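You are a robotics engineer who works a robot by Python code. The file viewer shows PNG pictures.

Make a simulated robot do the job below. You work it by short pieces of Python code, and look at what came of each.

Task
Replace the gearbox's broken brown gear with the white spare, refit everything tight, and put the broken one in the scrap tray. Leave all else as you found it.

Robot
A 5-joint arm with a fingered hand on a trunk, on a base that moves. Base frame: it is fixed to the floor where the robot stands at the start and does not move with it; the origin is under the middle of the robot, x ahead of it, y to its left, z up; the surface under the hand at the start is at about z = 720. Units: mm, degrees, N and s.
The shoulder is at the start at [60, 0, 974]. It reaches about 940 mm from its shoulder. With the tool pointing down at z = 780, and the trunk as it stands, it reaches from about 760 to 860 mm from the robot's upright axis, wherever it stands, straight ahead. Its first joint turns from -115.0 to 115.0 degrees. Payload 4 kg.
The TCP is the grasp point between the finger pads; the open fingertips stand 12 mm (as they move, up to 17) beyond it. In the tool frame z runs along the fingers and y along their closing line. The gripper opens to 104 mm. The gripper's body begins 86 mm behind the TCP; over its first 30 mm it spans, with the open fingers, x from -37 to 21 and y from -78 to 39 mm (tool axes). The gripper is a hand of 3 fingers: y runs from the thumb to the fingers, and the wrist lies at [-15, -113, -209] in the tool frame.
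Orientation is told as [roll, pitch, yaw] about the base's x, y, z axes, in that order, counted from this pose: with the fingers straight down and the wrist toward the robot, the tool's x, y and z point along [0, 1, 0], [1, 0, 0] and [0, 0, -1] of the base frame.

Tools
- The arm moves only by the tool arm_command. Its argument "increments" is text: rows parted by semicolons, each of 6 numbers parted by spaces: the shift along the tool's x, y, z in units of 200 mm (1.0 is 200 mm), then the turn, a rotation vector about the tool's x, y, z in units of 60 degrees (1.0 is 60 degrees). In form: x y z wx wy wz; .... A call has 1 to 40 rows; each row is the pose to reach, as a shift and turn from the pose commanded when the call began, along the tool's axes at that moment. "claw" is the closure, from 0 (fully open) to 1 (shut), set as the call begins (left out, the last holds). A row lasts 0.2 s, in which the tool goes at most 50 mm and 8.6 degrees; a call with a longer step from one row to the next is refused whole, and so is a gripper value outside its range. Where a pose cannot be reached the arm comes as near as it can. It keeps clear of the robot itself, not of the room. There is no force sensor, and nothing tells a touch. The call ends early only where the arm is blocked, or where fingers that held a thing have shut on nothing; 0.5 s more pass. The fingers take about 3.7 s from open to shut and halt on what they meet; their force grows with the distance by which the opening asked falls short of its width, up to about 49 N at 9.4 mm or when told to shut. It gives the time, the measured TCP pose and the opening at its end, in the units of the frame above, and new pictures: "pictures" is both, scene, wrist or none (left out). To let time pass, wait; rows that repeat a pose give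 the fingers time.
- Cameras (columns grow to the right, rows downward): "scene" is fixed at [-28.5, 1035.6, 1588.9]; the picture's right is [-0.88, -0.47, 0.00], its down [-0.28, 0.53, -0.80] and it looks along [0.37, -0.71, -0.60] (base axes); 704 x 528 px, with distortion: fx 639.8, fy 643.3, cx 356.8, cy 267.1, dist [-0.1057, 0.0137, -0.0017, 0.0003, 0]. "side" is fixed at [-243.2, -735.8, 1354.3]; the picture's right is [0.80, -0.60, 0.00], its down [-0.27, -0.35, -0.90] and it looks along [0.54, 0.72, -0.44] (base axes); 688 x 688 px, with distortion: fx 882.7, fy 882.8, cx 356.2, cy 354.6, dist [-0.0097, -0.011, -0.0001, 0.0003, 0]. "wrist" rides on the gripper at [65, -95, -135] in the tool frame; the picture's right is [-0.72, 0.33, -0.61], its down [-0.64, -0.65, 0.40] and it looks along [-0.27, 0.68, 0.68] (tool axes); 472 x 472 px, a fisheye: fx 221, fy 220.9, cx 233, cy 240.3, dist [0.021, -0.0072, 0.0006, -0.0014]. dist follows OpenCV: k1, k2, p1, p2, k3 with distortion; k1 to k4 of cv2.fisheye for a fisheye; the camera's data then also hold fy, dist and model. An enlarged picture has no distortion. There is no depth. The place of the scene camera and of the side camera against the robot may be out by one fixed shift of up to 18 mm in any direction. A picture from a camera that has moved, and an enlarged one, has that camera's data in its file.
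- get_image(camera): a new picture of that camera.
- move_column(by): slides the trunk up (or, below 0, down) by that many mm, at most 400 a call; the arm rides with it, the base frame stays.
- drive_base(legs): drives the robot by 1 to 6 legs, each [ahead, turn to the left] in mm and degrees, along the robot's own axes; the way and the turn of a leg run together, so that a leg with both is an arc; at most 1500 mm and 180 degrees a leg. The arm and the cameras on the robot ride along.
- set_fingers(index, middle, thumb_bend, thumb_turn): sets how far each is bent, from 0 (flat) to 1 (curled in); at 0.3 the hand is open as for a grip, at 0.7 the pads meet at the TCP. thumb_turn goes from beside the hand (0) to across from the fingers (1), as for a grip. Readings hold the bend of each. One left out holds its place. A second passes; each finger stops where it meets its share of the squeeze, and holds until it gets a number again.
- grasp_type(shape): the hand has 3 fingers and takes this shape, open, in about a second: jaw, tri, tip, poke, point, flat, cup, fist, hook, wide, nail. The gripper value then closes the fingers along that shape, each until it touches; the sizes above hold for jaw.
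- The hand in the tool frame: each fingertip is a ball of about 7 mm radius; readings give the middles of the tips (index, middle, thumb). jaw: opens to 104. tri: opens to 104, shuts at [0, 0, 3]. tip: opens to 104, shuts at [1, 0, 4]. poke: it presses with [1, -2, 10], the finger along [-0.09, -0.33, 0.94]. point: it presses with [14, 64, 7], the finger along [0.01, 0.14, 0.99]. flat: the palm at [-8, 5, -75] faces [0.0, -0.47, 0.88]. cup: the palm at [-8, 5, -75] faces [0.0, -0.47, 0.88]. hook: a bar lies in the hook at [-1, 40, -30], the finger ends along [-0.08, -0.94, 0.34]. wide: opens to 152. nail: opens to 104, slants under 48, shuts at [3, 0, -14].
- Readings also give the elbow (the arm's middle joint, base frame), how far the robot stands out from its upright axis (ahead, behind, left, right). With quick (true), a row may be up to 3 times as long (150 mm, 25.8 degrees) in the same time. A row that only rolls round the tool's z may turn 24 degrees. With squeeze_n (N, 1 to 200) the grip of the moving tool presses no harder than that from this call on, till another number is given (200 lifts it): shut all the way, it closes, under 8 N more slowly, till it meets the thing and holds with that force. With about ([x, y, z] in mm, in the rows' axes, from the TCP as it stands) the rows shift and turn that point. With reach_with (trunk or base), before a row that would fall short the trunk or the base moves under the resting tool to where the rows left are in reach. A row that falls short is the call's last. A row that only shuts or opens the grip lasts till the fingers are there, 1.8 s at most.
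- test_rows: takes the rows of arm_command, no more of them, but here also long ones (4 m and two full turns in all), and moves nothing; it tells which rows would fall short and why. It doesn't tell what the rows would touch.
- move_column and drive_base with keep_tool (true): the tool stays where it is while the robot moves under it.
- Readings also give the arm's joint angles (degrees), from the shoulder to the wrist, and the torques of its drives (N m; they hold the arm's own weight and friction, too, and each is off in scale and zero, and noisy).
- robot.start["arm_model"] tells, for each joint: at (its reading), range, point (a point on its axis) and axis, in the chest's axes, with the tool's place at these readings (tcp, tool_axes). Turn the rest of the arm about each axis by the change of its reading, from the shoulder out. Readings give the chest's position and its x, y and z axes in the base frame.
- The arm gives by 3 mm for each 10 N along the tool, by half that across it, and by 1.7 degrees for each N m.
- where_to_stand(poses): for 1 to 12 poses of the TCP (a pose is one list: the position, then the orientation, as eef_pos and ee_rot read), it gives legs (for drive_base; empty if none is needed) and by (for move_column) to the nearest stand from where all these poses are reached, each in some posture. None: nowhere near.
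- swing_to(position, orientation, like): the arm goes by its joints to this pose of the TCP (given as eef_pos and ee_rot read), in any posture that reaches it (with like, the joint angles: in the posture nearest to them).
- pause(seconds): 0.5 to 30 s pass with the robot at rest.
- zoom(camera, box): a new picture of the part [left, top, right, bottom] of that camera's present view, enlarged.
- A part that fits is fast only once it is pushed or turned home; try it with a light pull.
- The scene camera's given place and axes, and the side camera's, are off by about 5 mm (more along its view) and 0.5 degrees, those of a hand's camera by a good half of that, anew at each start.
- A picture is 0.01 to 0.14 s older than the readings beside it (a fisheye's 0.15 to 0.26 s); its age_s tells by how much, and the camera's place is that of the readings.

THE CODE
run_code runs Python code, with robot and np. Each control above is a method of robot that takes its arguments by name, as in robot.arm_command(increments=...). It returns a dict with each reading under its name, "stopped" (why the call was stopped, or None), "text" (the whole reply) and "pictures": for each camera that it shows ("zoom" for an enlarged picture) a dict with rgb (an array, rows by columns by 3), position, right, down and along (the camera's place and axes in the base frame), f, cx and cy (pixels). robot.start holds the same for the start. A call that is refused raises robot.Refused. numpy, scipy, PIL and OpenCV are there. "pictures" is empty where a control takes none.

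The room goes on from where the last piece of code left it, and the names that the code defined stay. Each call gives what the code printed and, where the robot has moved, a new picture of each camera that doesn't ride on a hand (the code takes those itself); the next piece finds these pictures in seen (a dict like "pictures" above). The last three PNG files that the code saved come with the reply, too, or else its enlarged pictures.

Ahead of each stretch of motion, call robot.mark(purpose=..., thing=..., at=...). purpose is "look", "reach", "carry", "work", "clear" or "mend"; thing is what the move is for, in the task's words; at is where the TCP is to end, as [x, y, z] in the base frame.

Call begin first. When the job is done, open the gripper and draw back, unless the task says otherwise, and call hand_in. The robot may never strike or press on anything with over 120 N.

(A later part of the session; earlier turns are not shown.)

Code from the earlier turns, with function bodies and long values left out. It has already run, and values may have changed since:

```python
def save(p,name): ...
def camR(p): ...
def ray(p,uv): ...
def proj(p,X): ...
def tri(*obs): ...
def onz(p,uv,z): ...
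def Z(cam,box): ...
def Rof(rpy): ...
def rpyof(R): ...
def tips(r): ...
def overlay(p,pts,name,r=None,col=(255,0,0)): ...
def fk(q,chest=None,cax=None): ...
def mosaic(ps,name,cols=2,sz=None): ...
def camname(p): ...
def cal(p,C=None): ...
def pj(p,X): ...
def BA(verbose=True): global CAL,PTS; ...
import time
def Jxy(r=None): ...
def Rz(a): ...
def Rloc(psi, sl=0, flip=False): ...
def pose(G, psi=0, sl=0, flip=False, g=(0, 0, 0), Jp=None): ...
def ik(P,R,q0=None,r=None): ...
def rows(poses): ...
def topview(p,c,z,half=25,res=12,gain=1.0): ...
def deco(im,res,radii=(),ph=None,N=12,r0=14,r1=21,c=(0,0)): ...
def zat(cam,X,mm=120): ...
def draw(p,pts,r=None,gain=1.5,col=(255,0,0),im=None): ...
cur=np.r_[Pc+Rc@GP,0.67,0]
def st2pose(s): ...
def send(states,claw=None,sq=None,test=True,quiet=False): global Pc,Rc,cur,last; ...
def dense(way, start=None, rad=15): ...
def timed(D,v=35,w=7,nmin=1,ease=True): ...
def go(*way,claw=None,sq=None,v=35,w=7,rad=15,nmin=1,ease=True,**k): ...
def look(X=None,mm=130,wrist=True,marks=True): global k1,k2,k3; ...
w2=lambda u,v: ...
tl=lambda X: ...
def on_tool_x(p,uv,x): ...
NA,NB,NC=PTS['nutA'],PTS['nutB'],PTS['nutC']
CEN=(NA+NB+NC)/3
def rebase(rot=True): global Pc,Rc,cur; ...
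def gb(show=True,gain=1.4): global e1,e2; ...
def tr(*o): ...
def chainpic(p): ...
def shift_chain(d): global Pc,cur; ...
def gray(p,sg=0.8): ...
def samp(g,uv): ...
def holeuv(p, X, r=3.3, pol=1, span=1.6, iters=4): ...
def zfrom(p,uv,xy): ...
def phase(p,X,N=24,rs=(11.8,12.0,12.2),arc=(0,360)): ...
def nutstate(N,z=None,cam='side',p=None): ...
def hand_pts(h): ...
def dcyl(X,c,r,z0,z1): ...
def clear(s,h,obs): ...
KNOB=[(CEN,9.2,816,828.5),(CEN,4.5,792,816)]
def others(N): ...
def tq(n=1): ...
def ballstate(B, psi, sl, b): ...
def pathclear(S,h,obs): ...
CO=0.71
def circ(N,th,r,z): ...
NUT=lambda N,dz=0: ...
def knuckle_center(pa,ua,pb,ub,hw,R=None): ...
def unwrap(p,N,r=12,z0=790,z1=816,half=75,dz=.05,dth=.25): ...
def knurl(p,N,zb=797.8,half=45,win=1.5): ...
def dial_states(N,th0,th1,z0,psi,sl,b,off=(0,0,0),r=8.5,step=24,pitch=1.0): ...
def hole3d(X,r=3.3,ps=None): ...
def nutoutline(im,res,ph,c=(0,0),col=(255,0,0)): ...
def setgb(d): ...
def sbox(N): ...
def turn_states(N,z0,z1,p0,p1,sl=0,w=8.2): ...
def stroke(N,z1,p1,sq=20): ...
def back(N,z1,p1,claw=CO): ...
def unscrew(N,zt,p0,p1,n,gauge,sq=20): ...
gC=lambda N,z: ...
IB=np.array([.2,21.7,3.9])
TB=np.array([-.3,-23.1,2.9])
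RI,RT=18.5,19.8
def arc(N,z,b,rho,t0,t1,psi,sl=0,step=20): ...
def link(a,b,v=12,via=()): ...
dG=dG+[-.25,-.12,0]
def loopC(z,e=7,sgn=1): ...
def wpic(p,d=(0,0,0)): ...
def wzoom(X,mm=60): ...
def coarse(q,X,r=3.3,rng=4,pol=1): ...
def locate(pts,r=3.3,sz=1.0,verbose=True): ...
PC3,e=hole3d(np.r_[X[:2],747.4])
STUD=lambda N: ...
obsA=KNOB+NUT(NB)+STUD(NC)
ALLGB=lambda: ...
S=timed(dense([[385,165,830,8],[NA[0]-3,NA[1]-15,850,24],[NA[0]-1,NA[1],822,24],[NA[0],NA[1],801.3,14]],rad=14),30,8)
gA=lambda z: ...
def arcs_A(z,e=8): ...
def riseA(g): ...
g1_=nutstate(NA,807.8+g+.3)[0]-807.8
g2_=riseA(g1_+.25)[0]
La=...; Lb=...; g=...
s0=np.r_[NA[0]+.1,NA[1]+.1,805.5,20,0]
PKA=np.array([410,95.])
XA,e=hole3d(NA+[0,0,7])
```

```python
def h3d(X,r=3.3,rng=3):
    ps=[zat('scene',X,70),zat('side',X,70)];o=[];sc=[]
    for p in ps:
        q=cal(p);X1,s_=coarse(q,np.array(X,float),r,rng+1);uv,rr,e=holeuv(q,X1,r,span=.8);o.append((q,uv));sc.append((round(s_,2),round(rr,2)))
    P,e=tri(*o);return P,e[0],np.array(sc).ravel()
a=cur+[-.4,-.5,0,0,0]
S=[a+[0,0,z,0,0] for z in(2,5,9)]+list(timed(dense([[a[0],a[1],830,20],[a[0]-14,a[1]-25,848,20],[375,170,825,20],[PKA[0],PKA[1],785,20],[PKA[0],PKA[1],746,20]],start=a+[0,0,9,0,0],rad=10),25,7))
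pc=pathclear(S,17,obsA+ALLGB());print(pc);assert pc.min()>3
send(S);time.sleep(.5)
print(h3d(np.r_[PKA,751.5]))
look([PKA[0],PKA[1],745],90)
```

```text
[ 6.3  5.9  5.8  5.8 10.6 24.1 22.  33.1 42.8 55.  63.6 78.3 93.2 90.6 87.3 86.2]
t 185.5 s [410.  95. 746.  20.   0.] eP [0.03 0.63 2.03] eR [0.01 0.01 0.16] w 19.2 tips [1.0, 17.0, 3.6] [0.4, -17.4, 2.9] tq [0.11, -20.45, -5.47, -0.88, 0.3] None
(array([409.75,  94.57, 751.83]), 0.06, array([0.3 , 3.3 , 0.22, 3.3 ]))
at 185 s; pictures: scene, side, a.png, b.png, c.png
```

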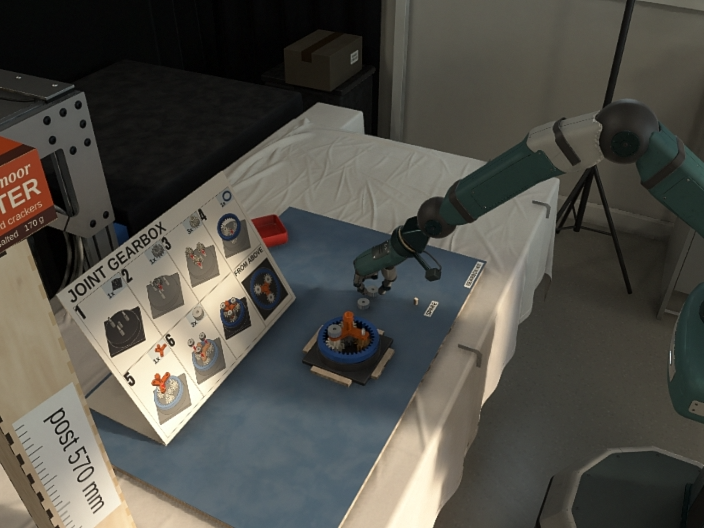

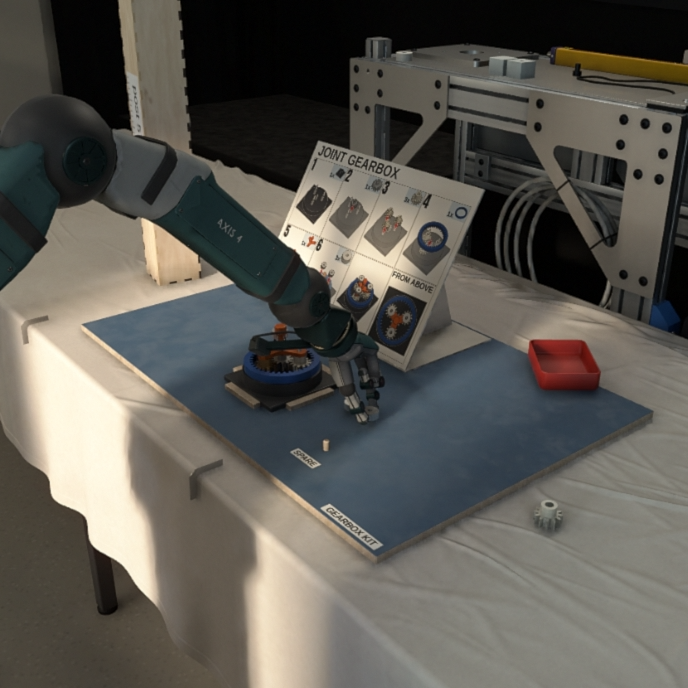

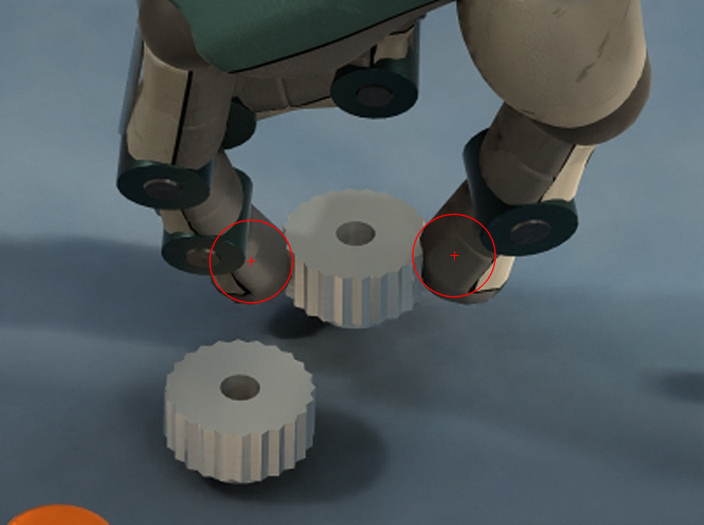

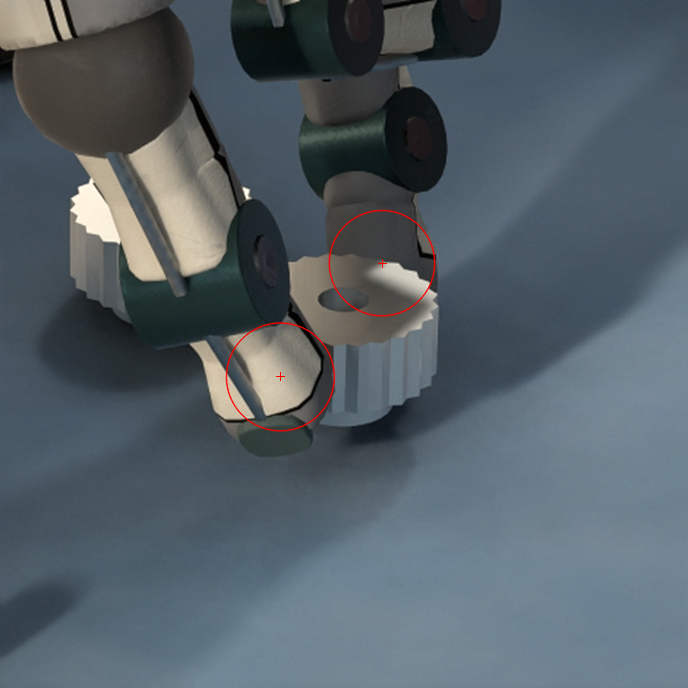

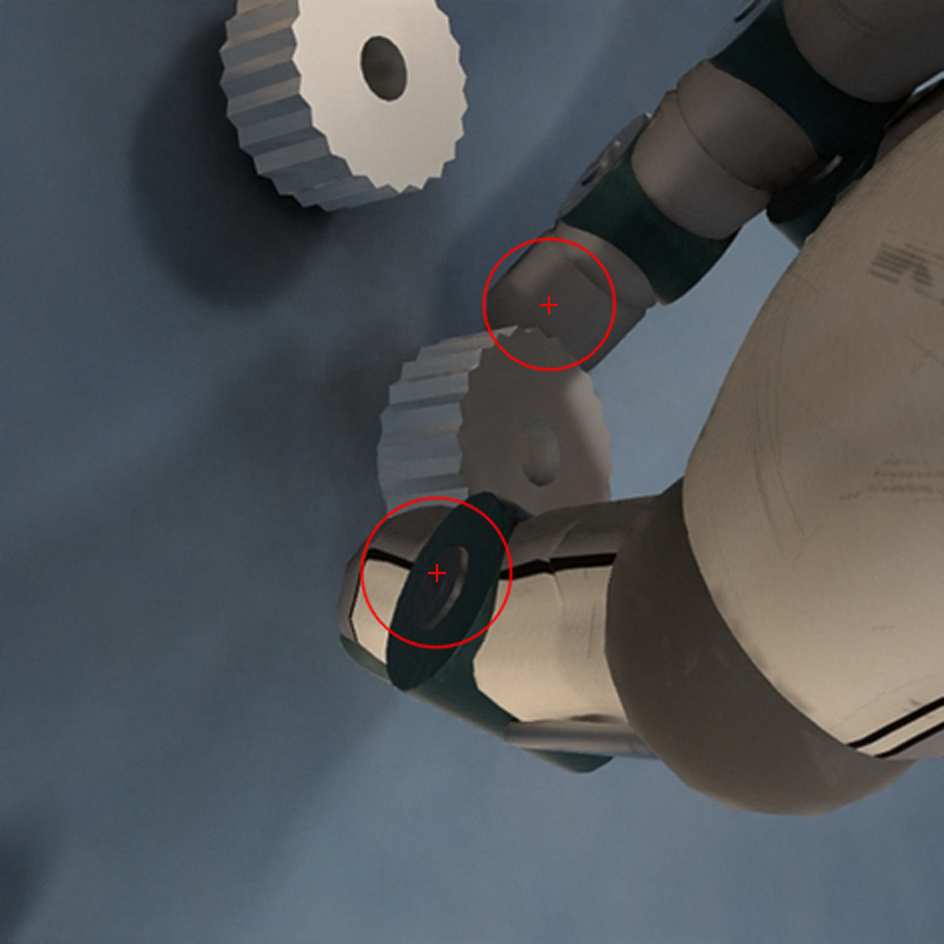

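```python
go(cur+[0,0,-4.6,0,0],v=3)
robot.mark(purpose='clear',thing='gearbox nut',at=[410,95,770])
s=cur.copy()
send([s]+list(timed(dense([s+[0,0,25,0,0]]),12,ease=False)),claw=.69);time.sleep(.4)
PA3,e,sc_=h3d(np.r_[PKA,747.5]);print(PA3,e,sc_)
ARMS=lambda:[(CEN+(n-CEN)*t,9.7,786.5,792.8) for n in(NA,NB,NC) for t in(.25,.5,.75,1.0)]
obsB=KNOB+STUD(NA)+STUD(NC)+ARMS()
ths=list(range(-75,130,15));print(' '*14,np.array(ths)*1.)
for h in(22.5,32,45):
  for psi in(-20,-10,0,10):
    for sl in(0,-12):
        print('%4.1f %4d %4d'%(h,psi,sl),pathclear([arc(NB,802.3,IB+[0,h-22.5,0],RI-7.5,t,t,psi,sl)[0] for t in ths],h,obsB))
ths=list(range(90,230,15));print(' '*14,np.array(ths)*1.)
for psi in(-30,-20,-10,0):
    for sl in(0,-12):
        print('thumb %4d %4d'%(psi,sl),pathclear([arc(NB,802.3,TB,RT-2,t,t,psi,sl)[0] for t in ths],22.5,obsB))
```

```text
t 186.7 s [410.   95.  741.4  20.    0. ] eP [-0.57  0.03  2.73] eR [ 0.06 -0.08  0.16] w 19.2 tips [1.0, 17.0, 3.6] [0.4, -17.4, 2.9] tq [-0.42, -20.99, -5.31, -0.69, 0.28] None
t 188.5 s [410.   95.  766.4  20.    0. ] eP [-0.47  0.63  0.73] eR [ 0.06 -0.08  0.16] w 31.0 tips [-0.2, 23.7, 3.8] [-0.1, -25.5, 3.1] tq [-0.06, -20.17, -5.8, -0.72, 0.28] None
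[409.85  94.57 747.46] 0.09 [0.3  3.3  0.3  3.31]
               [-75. -60. -45. -30. -15.   0.  15.  30.  45.  60.  75.  90. 105. 120.]
22.5  -20    0 [-1.4 -1.2 -1.5 -2.3 -2.8 -2.8 -2.4 -2.  -1.7  0.2  1.5  1.4  0.9  0.6]
22.5  -20  -12 [2.6 2.6 2.7 3.1 3.2 3.2 3.2 3.2 3.2 3.1 3.1 3.1 3.1 3.1]
22.5  -10    0 [-4.3 -2.5  0.   0.9  1.1  1.4  1.4  1.4  1.4  1.4  1.8  2.5  2.4  2.3]
22.5  -10  -12 [1.2 2.8 3.1 3.2 3.2 3.2 3.2 3.2 3.2 3.2 3.1 3.1 3.1 3.1]
22.5    0    0 [-4.8 -2.8 -0.9  1.1  2.4  2.4  2.5  3.1  3.2  3.2  3.2  3.2  3.2  3.2]
22.5    0  -12 [ 1.   2.5  1.4 -0.  -0.5  0.2  1.4  3.   3.2  3.2  3.2  3.1  3.1  3.1]
22.5   10    0 [ 1.7  2.6  2.6  1.5 -0.2 -0.8 -0.1  0.8  2.6  2.6  2.8  2.5  1.2 -0.3]
22.5   10  -12 [ 3.   1.5 -1.  -3.4 -5.  -5.4 -4.5 -2.6 -0.1  2.4  3.2  3.2  3.1  3.1]
32.0  -20    0 [-2.7 -2.7 -2.7 -4.2 -4.8 -4.8 -4.8 -3.3 -1.2 -0.   0.9  0.9  0.7 -0.9]
32.0  -20  -12 [1.4 1.9 2.1 2.1 2.1 2.1 2.1 2.1 2.5 3.1 3.1 3.1 3.1 3.1]
32.0  -10    0 [-0.4 -0.4 -1.3 -1.4 -1.4 -1.4 -1.4 -1.4 -1.4 -0.2  1.4  2.2  2.8  2.9]
32.0  -10  -12 [3.  3.  3.1 3.2 3.2 3.2 3.2 3.2 3.2 3.2 3.1 3.1 3.1 3.1]
32.0    0    0 [ 1.2  0.7 -2.2 -4.9 -7.2 -7.5 -5.7 -3.1 -0.5  1.3  1.5  1.9  2.4  2.9]
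32.0    0  -12 [3.  3.  3.1 3.2 3.2 3.2 3.2 3.2 3.2 3.2 3.2 3.1 3.1 3.1]
32.0   10    0 [ 1.3  1.3  1.3  1.3  0.2 -2.3 -4.9 -7.5 -9.1 -8.3 -5.6 -2.8 -0.1  2.5]
32.0   10  -12 [3.  3.  3.1 3.1 3.2 3.2 3.2 3.2 3.2 3.2 3.2 3.2 3.1 3.1]
45.0  -20    0 [-4.2 -4.7 -4.7 -5.1 -5.2 -4.9 -4.7 -3.9 -2.6 -1.1 -0.9 -1.6 -1.6 -2.6]
45.0  -20  -12 [1.1 1.1 1.3 1.3 1.3 1.3 1.3 1.3 1.9 3.1 3.1 3.1 3.1 0.7]
45.0  -10    0 [-2.2 -2.2 -2.8 -2.8 -3.  -4.  -4.  -3.1 -2.1 -0.4  1.5  2.6  2.4  0.4]
45.0  -10  -12 [2.8 3.  3.1 3.2 3.2 3.2 3.2 3.2 3.2 3.2 3.1 3.1 3.1 3.1]
45.0    0    0 [-0.5 -1.1 -1.4 -1.4 -1.4 -1.4 -1.4 -1.4 -1.4 -1.4 -0.1  1.6  3.2  3.2]
45.0    0  -12 [3.  3.  3.1 3.2 3.2 3.2 3.2 3.2 3.2 3.2 3.2 3.1 3.1 3.1]
45.0   10    0 [ 0.3 -0.3 -1.3 -1.3 -1.3 -0.3 -0.3 -0.3  0.1  0.8  0.8  0.8  1.7  2.6]
45.0   10  -12 [3.  3.  3.1 3.1 3.2 3.2 3.2 3.2 3.2 3.2 3.2 3.2 3.1 3.1]
               [ 90. 105. 120. 135. 150. 165. 180. 195. 210. 225.]
thumb  -30    0 [ 3.8  3.8  3.8  3.9  2.8  1.1  1.4 -1.1 -2.8 -7.4]
thumb  -30  -12 [ 3.8  3.9  3.9  4.   4.1  3.9  0.2 -4.1 -5.4 -9.1]
thumb  -20    0 [ 3.9  3.8  3.9  3.9  4.   3.8  1.6 -2.6 -4.6 -7.4]
thumb  -20  -12 [ 3.9  3.9  3.9  4.   4.   3.9  2.1 -2.1 -4.8 -8.2]
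thumb  -10    0 [ 3.9  3.9  3.9  3.9  4.   3.8  2.8 -0.6 -4.2 -6.9]
thumb  -10  -12 [ 3.9  3.9  3.9  4.   4.   3.9  2.8  1.4 -2.7 -7. ]
thumb    0    0 [ 4.   4.   4.   4.   4.   3.9  2.8  1.8 -1.5 -5.9]
thumb    0  -12 [ 4.   4.   3.9  4.   4.   3.9  2.8  1.8 -1.6 -5.8]
at 189 s; pictures: scene, side, 437_zoom.png, 438_zoom.png
```

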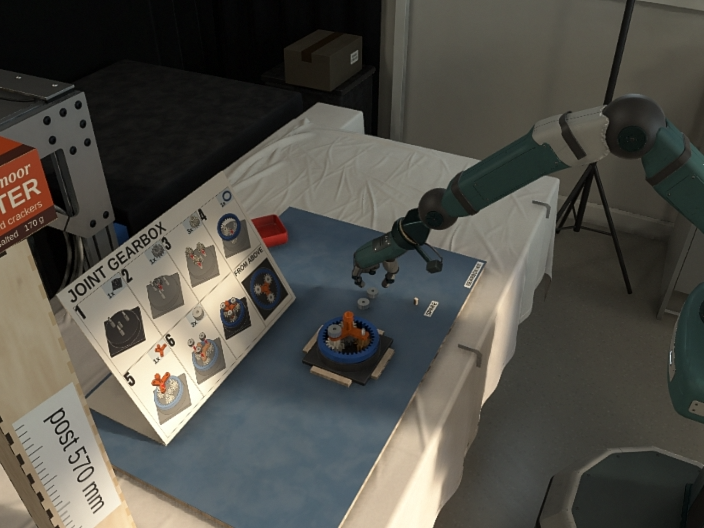

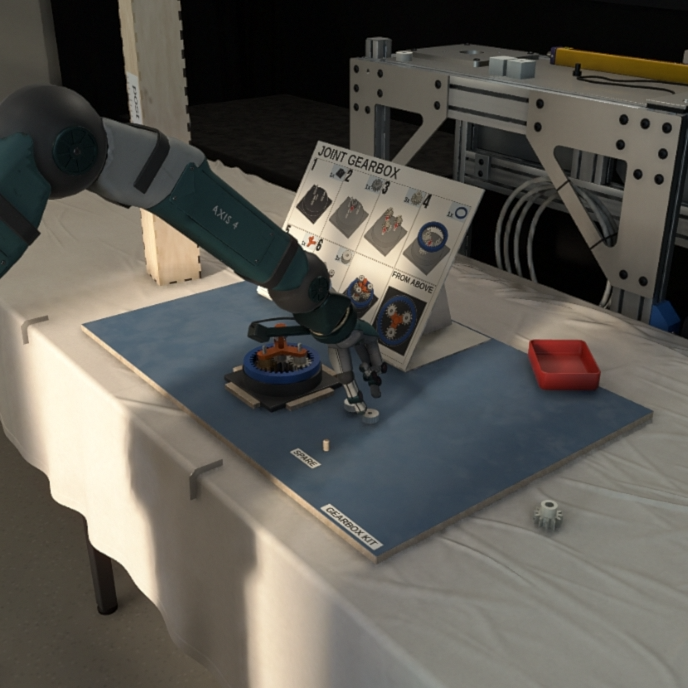

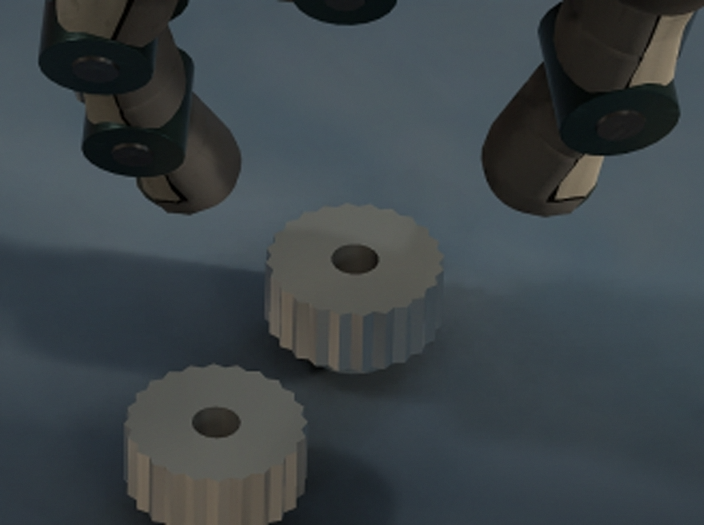

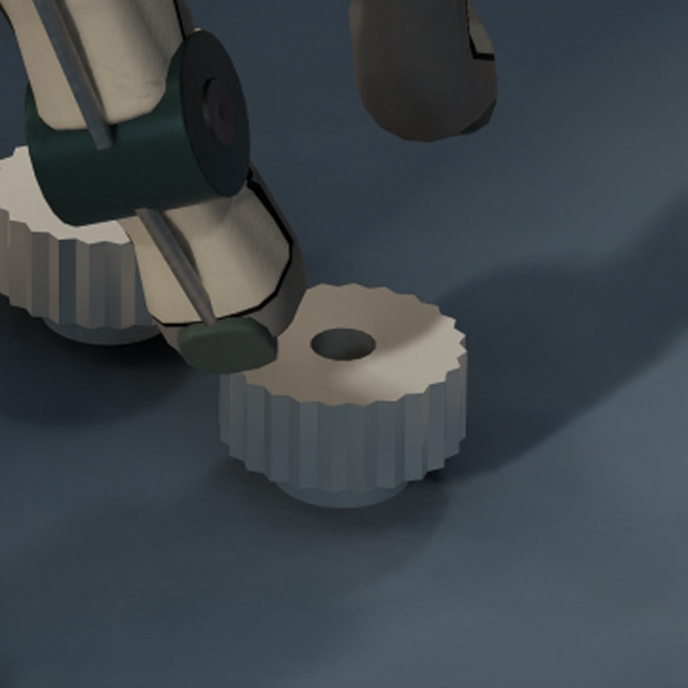

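```python
PARK=lambda:[(p,12.5,732,747.6) for p in(PC3,PA3)]
def left(N,psi,v):
    y=np.radians(rpyof(pose(N,psi)[1])[2]);return np.array(N[:2])+v*np.array([-np.sin(y),np.cos(y)])
for v in(0,1): print(v,[ (p,float(round(min(clear(np.r_[left(NB,p,v),801.7,p],h,KNOB) for h in(16.5,22.5)),1))) for p in range(-28,4,4)])
b=left(NB,-23,1)
S=timed(dense([[415,160,835,8],[400,265,860,-15],[b[0],b[1]+3,850,-23],[b[0],b[1]+1,808,-23]],rad=14),30,8)
pc=pathclear(S,24,obsB+ALLGB()+PARK()+NUT(NB));print(pc);assert pc.min()>2.5
robot.mark(purpose='reach',thing='gearbox nut',at=list(st2pose(np.r_[b,801.7,-23,0])[0]))
send(S,claw=CO);time.sleep(.5)
XB=onz(cal(zat('scene',NB,70)),holeuv(zat('scene',NB,70),NB)[0],NB[2]);print(XB-NB)
d=locate([XB]);look([NB[0],NB[1],812],100)
```

```text
0 [(-28, -2.8), (-24, -0.8), (-20, 0.9), (-16, 0.6), (-12, 0.3), (-8, 0.2), (-4, 0.2), (0, -0.4)]
1 [(-28, -2.8), (-24, -0.8), (-20, 0.9), (-16, 1.5), (-12, 1.2), (-8, 1.1), (-4, 1.1), (0, 0.5)]
[19.8 33.  53.2 72.9 67.2 48.5 29.1 22.  19.4 14.   7.   4.1]
t 191.3 s [390.05 292.98 808.   -23.     0.  ] eP [-0.13  0.54 -0.82] eR [-0.16 -0.2   0.22] w 29.4 tips [-0.2, 23.7, 3.8] [-0.1, -23.4, 3.0] tq [-0.08, -21.47, -5.89, -0.96, 0.33] None
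[0.13 0.08 0.  ]
  hole [390.16 291.06 807.73] score 0.27 r 3.27 e 0.02 [-0.57 -0.98  0.  ]
hand offset [ 0.53  0.98  0.05 -0.   -0.    0.  ] res 0.49
at 191 s; pictures: scene, side, a.png, b.png, c.png
```

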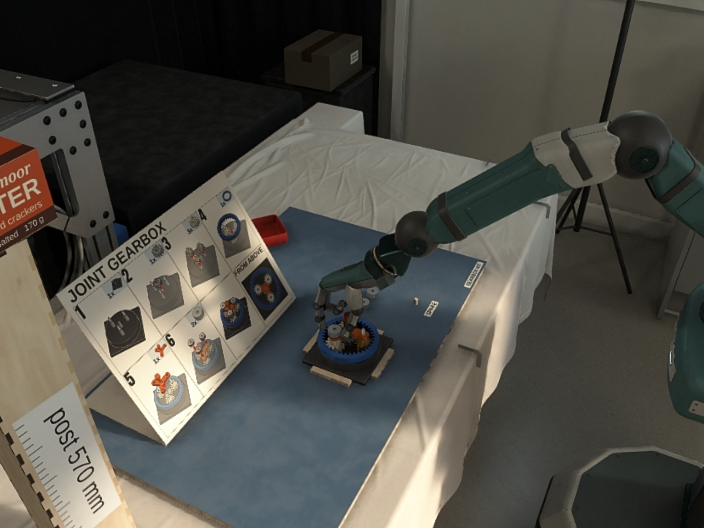

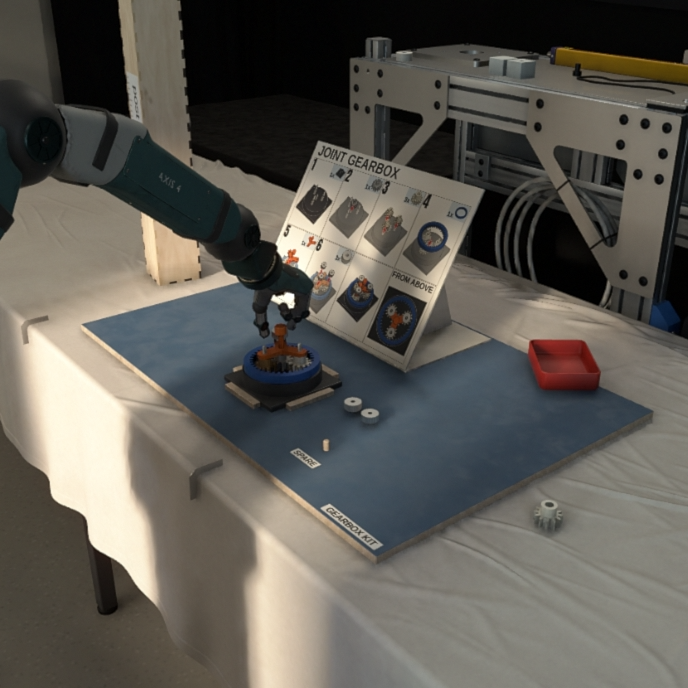

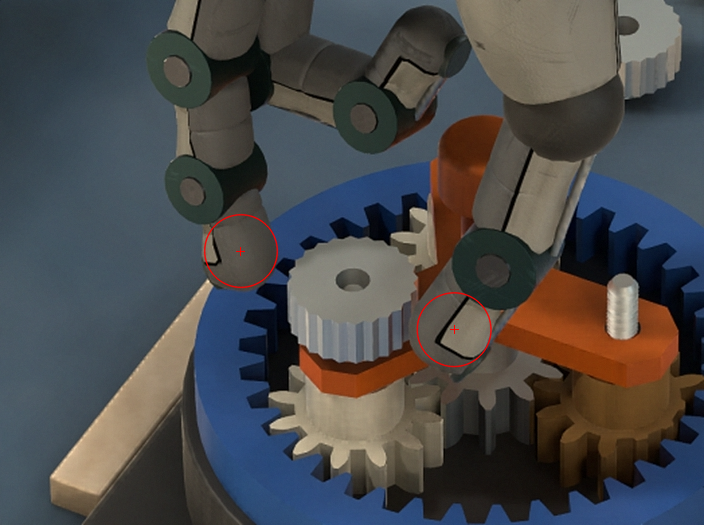

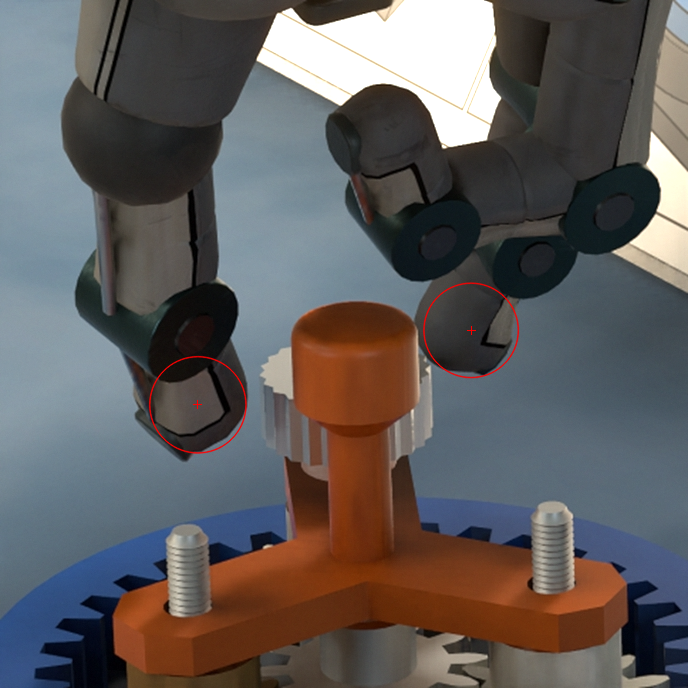

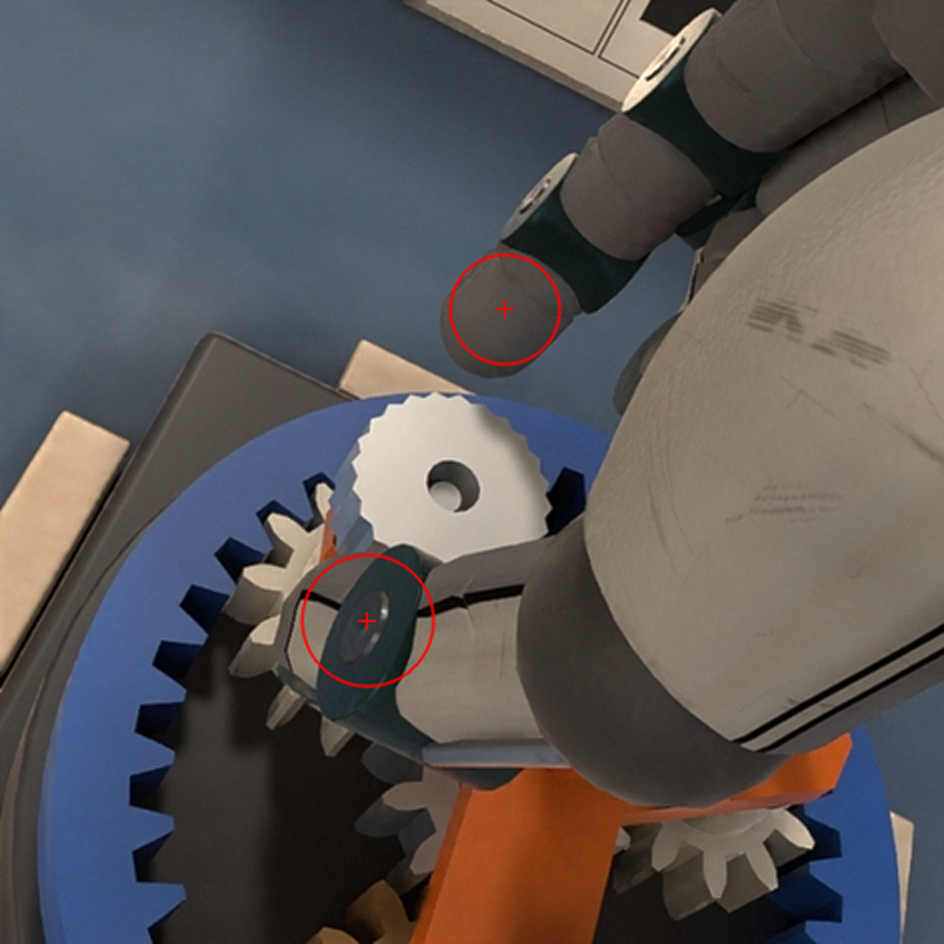

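```python
dG=dG+[.05,.07,0];setgb(dG)
shift_chain([.3,.8,-.3])
def riseB(g):
    p=zat('scene',NB,70);uv,r,e=holeuv(p,NB+[0,0,g]);z,lat=zfrom(p,uv,NB);k=knurl(p,NB,797.45+g,half=35,win=1.2)
    print('B hole %.2f lat %.2f r %.2f | knurl %.2f'%(z-NB[2],lat,r,k[0]-797.45),k[1:]);return z-NB[2] if abs(r-3.3)<.12 else k[0]-797.45
riseB(0)
sb=lambda p,z,v=.8:np.r_[left(NB,p,v),z,p,0]
go(sb(-21,801.7),v=4)
robot.mark(purpose='work',thing='gearbox nut',at=[390,291,805.5])
send([cur.copy()]+[sb(p,801.7) for p in(-19.5,-16.5,-12.5,-8.5,-5.5,-4)],claw=1,sq=25)
riseB(0);look([NB[0],NB[1],808],90)
```

```text
B hole 0.05 lat -0.08 r 3.30 | knurl 0.06 (12.5, 5.2)
t 192.5 s [390.07 291.85 801.7  -21.     0.  ] eP [-1.58  0.46  2.05] eR [ 0.09 -0.4   0.01] w 29.4 tips [-0.2, 23.7, 3.8] [-0.1, -23.4, 3.0] tq [-0.25, -20.57, -6.57, -0.81, 0.32] None
t 195.2 s [389.82 291.8  801.7   -4.     0.  ] eP [0.23 0.44 0.89] eR [-0.17 -0.48  0.33] w 17.2 tips [0.9, 15.1, 4.4] [0.9, -15.6, 3.5] tq [1.7, -21.98, -6.06, -0.47, 0.17] None
B hole 0.11 lat -0.07 r 3.30 | knurl 0.10 (11.8, 4.6)
at 195 s; pictures: scene, side, a.png, b.png, c.png
```

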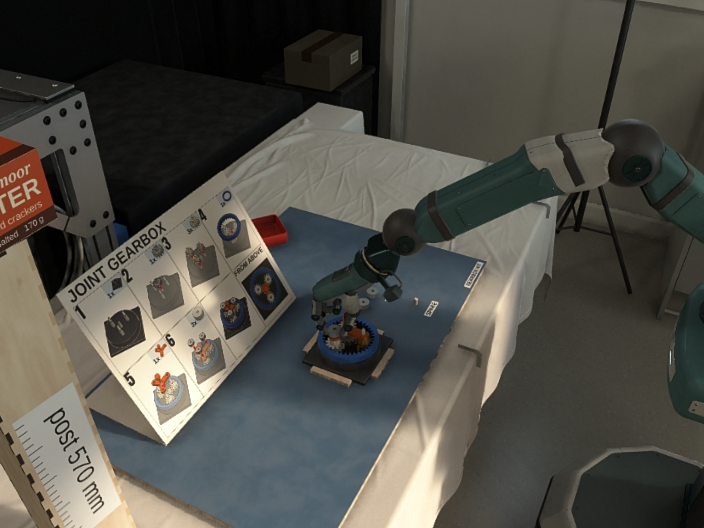

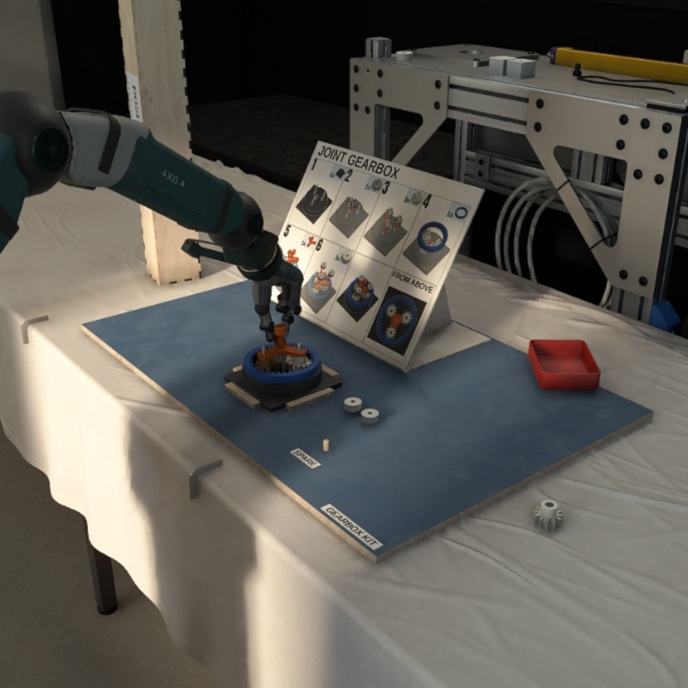

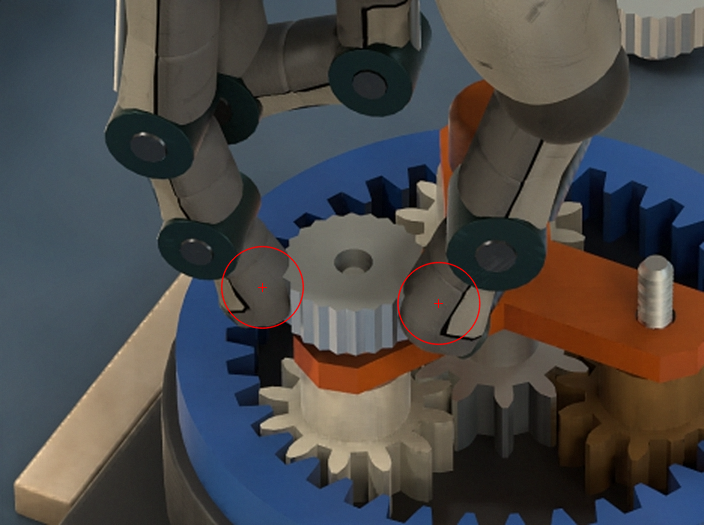

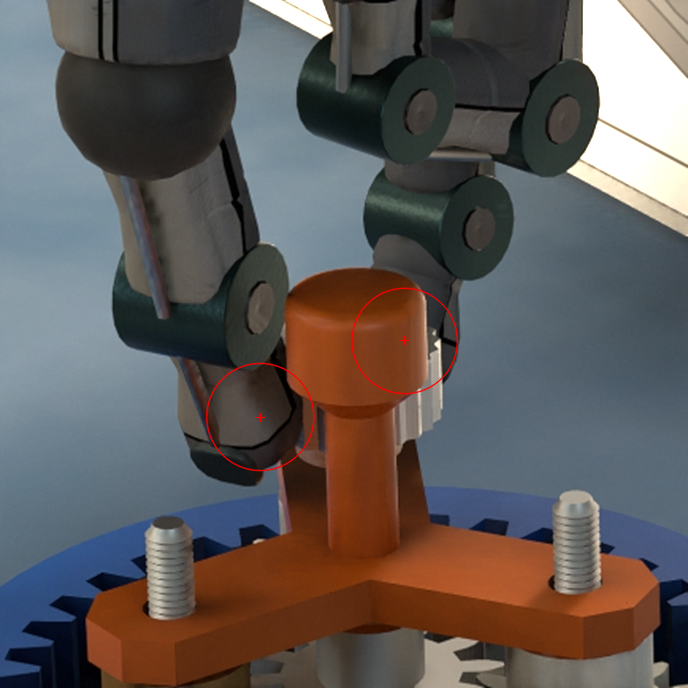

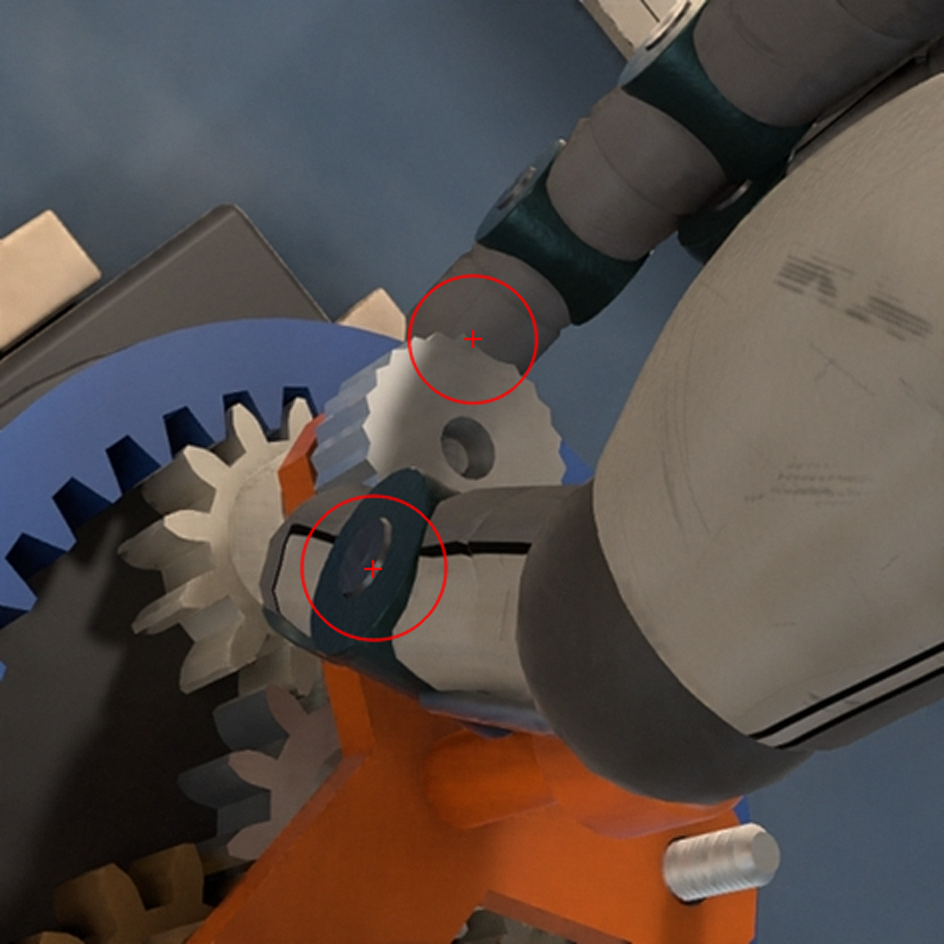

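```python
HB=32;CB=1-(2*HB-14.6)/104;IBW=IB+[0,HB-22.5,0];PB,SB=-7,-12
def loopB(z,e=8,sgn=1):
    P=lambda t,rho:arc(NB,z,IBW,rho,t,t,PB,SB)[0]
    if sgn>0:
        a=arc(NB,z,IBW,RI-e,-55,92,PB,SB,step=18.5)
        return [P(-8,24),P(-33,23),P(-58,21.5),P(-60,15.5)]+a+[P(92,17),P(86,24),P(54,26),P(22,26)]
    a=arc(NB,z,IBW,RI-e,88,-58,PB,SB,step=18.5)
    return [P(45,24),P(68,23),P(91,21.5),P(93,15.5)]+a+[P(-58,17),P(-50,24),P(-15,26),P(20,26)]
L=loopB(802.0);s=cur.copy()
pre=[s]+list(timed(dense([s+[-2,3,1,0,-2],L[-1]],rad=2),6,6,ease=False))
print(pathclear(pre+L,HB,obsB),pathclear(pre+L,HB,NUT(NB)),pathclear(loopB(802,sgn=-1),HB,obsB),sep='\n')
```

```text
[ 3.6  7.3  7.8  9.2  5.3  3.6  4.9  3.5  2.7  2.8  2.8  2.8  2.8  2.8  2.8  2.8  2.8  5.4 10.7 12.5  9.2]
[12.2 11.5  9.6  7.5  5.5  4.4  2.8 -3.2 -8.2 -8.1 -8.  -8.  -8.  -8.  -8.1 -8.1 -8.2 -1.7  5.3  7.4  7.5]
[10.8  9.9  8.6  4.5  2.8  2.8  2.8  2.8  2.8  2.8  2.8  2.8  2.7  4.2  4.4  3.5  8.7]
at 195 s; pictures: none, as the robot has not moved
```

```python
send(pre+L,claw=CB);g=riseB(.45);look([NB[0],NB[1],808],110)
```

```text
t 200.7 s [385.02 291.97 808.74  -7.   -12.  ] eP [-2.11 -0.69  0.32] eR [-0.12 -0.03  0.08] w 47.3 tips [0.4, 30.3, 4.3] [-0.8, -33.0, 2.1] tq [0.21, -22.88, -6.57, -0.71, 0.29] None
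B hole 0.53 lat -0.03 r 3.32 | knurl 0.54 (3.6, 2.4)
at 201 s; pictures: scene, side, a.png, b.png, c.png
```

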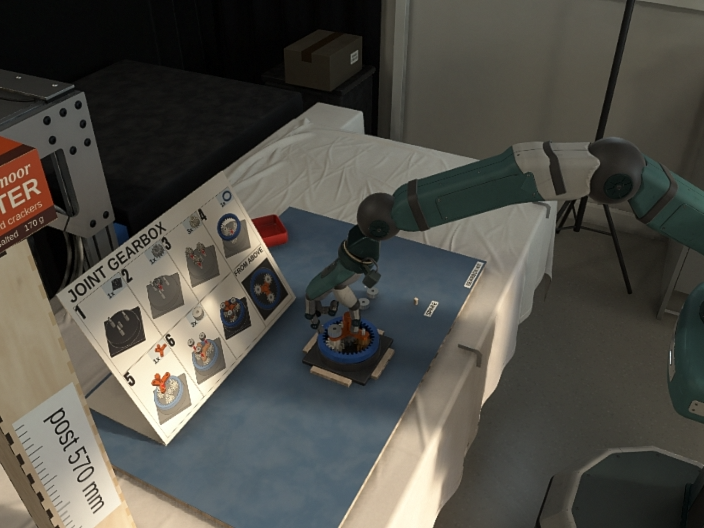

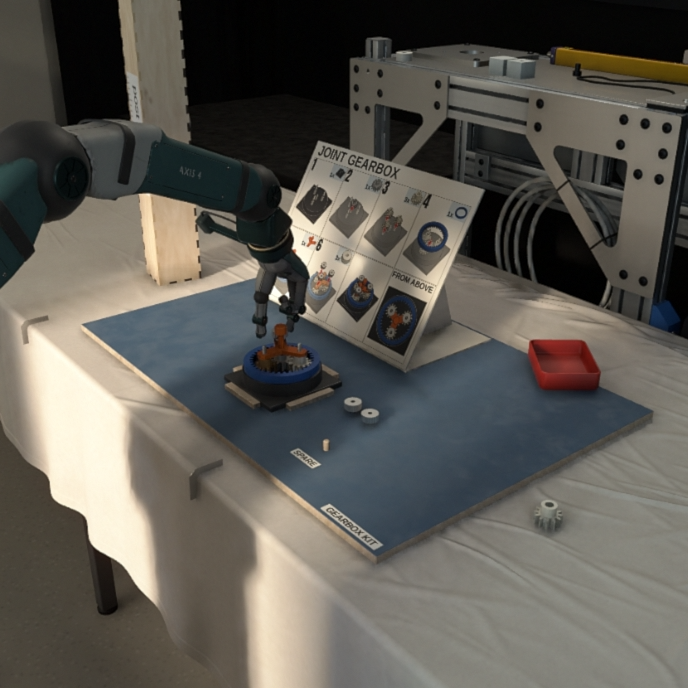

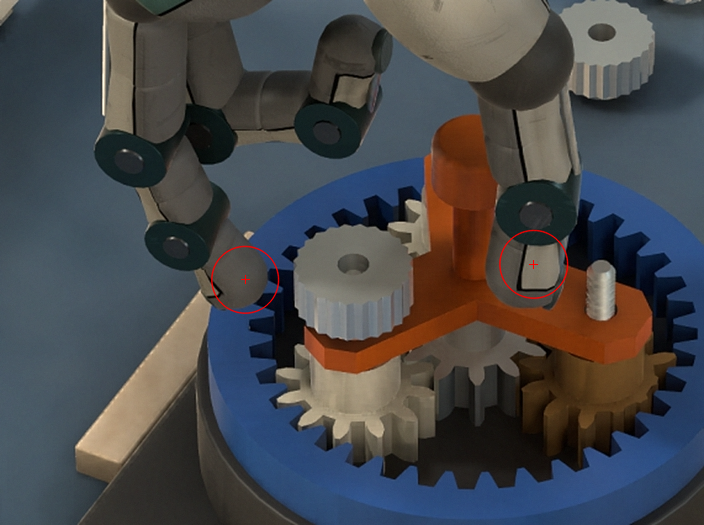

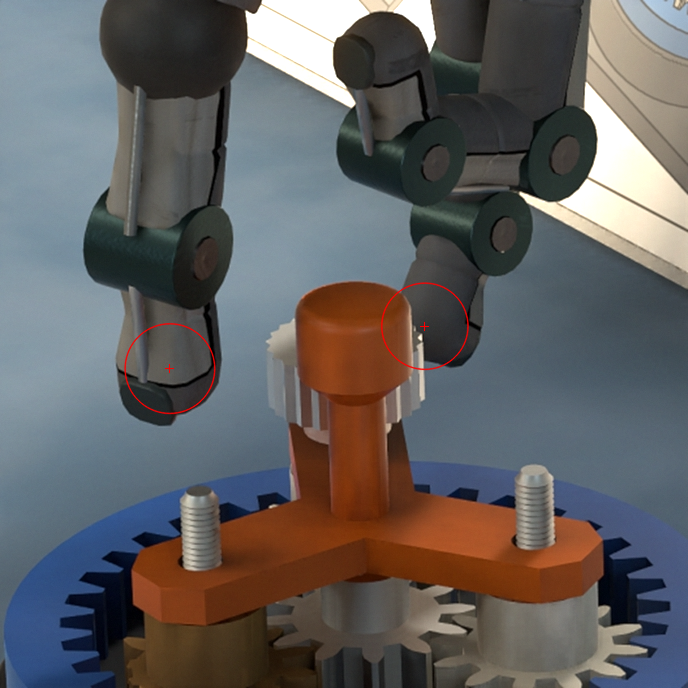

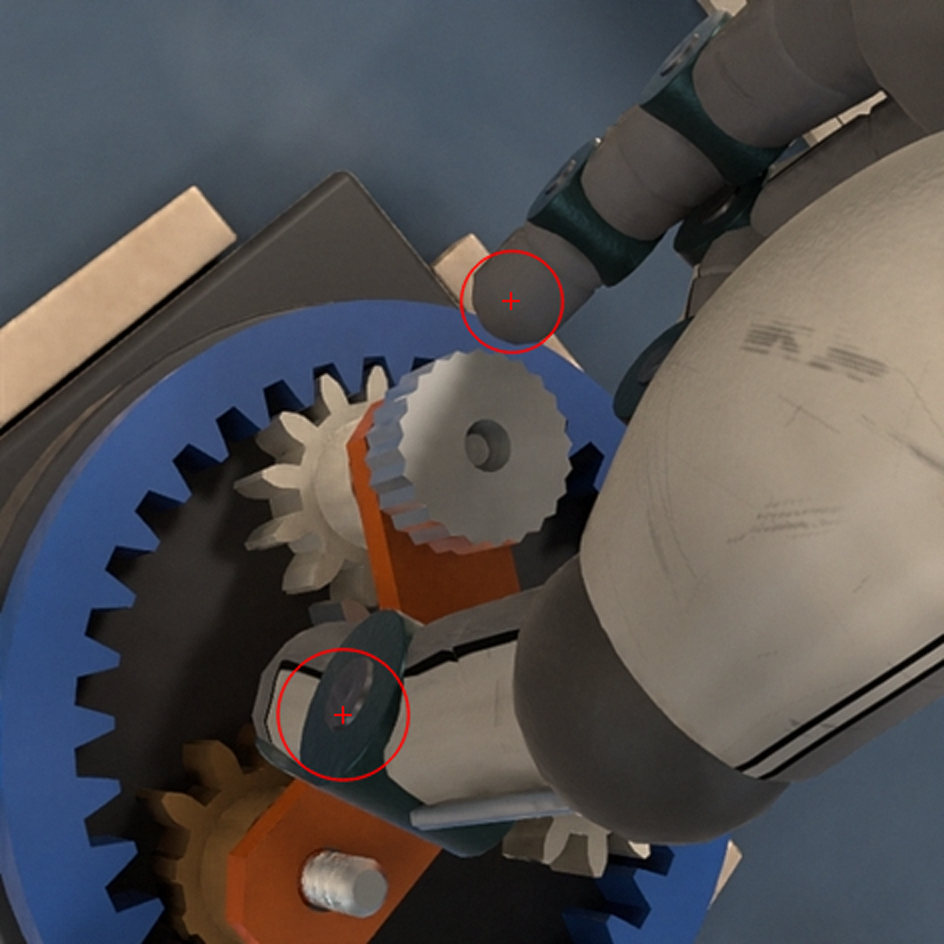

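```python
for i in range(7):
    send(loopB(802.0+g));gn=riseB(min(g+.42,3.1));d=gn-g;g=gn
    if g>3.03 or d<.25 or d>.8: break
look([NB[0],NB[1],808],110)
```

```text
t 204.6 s [385.02 291.97 809.27  -7.   -12.  ] eP [-1.11  0.11 -0.11] eR [-0.03 -0.01  0.06] w 48.5 tips [0.4, 30.3, 4.3] [-0.8, -33.0, 2.1] tq [0.36, -23.19, -6.4, -0.74, 0.27] None
B hole 0.93 lat -0.02 r 3.31 | knurl 0.93 (3.1, 2.3)
t 208.5 s [385.02 291.97 809.67  -7.   -12.  ] eP [-1.01 -0.19 -0.21] eR [-0.19 -0.16  0.2 ] w 48.8 tips [0.5, 31.9, 4.7] [-0.8, -33.0, 2.1] tq [0.09, -23.19, -6.52, -0.69, 0.32] None
B hole 1.31 lat 0.00 r 3.31 | knurl 1.32 (2.8, 2.4)
t 212.3 s [385.02 291.97 810.06  -7.   -12.  ] eP [-0.71  0.41 -0.69] eR [-0.15  0.06  0.28] w 48.5 tips [0.0, 31.0, 3.5] [-0.8, -33.0, 2.1] tq [0.58, -22.36, -6.93, -0.54, 0.25] None
B hole 1.72 lat 0.02 r 3.30 | knurl 1.73 (3.5, 2.7)
t 216.0 s [385.02 291.97 810.46  -7.   -12.  ] eP [-1.61 -1.89  0.9 ] eR [0.04 0.12 0.04] w 48.6 tips [0.5, 31.9, 3.1] [-0.8, -33.0, 2.1] tq [-0.04, -23.25, -6.25, -0.7, 0.27] None
B hole 2.09 lat 0.05 r 3.31 | knurl 2.10 (3.3, 2.5)
t 219.8 s [385.02 291.97 810.83  -7.   -12.  ] eP [-1.41 -0.89  0.03] eR [0.04 0.12 0.04] w 48.5 tips [0.2, 30.8, 4.4] [-0.8, -33.0, 2.1] tq [0.38, -23.15, -6.38, -0.64, 0.29] None
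B hole 2.47 lat 0.08 r 3.31 | knurl 2.46 (1.0, 2.9)
t 223.6 s [385.02 291.97 811.22  -7.   -12.  ] eP [-0.61 -0.89  1.05] eR [-0.21 -0.06  0.3 ] w 48.5 tips [0.2, 30.8, 4.4] [-0.8, -33.0, 2.1] tq [-0.08, -22.82, -6.43, -0.67, 0.28] None
B hole 2.90 lat 0.11 r 3.30 | knurl 2.84 (0.7, 2.9)
t 227.5 s [385.02 291.97 811.64  -7.   -12.  ] eP [-1.51 -0.19  0.02] eR [-0.24  0.04  0.3 ] w 48.4 tips [0.2, 30.8, 4.4] [-0.8, -33.0, 2.1] tq [0.26, -23.14, -6.13, -0.64, 0.25] None
B hole 3.22 lat -0.10 r 3.31 | knurl 3.19 (0.0, 3.4)
at 227 s; pictures: scene, side, a.png, b.png, c.png
```

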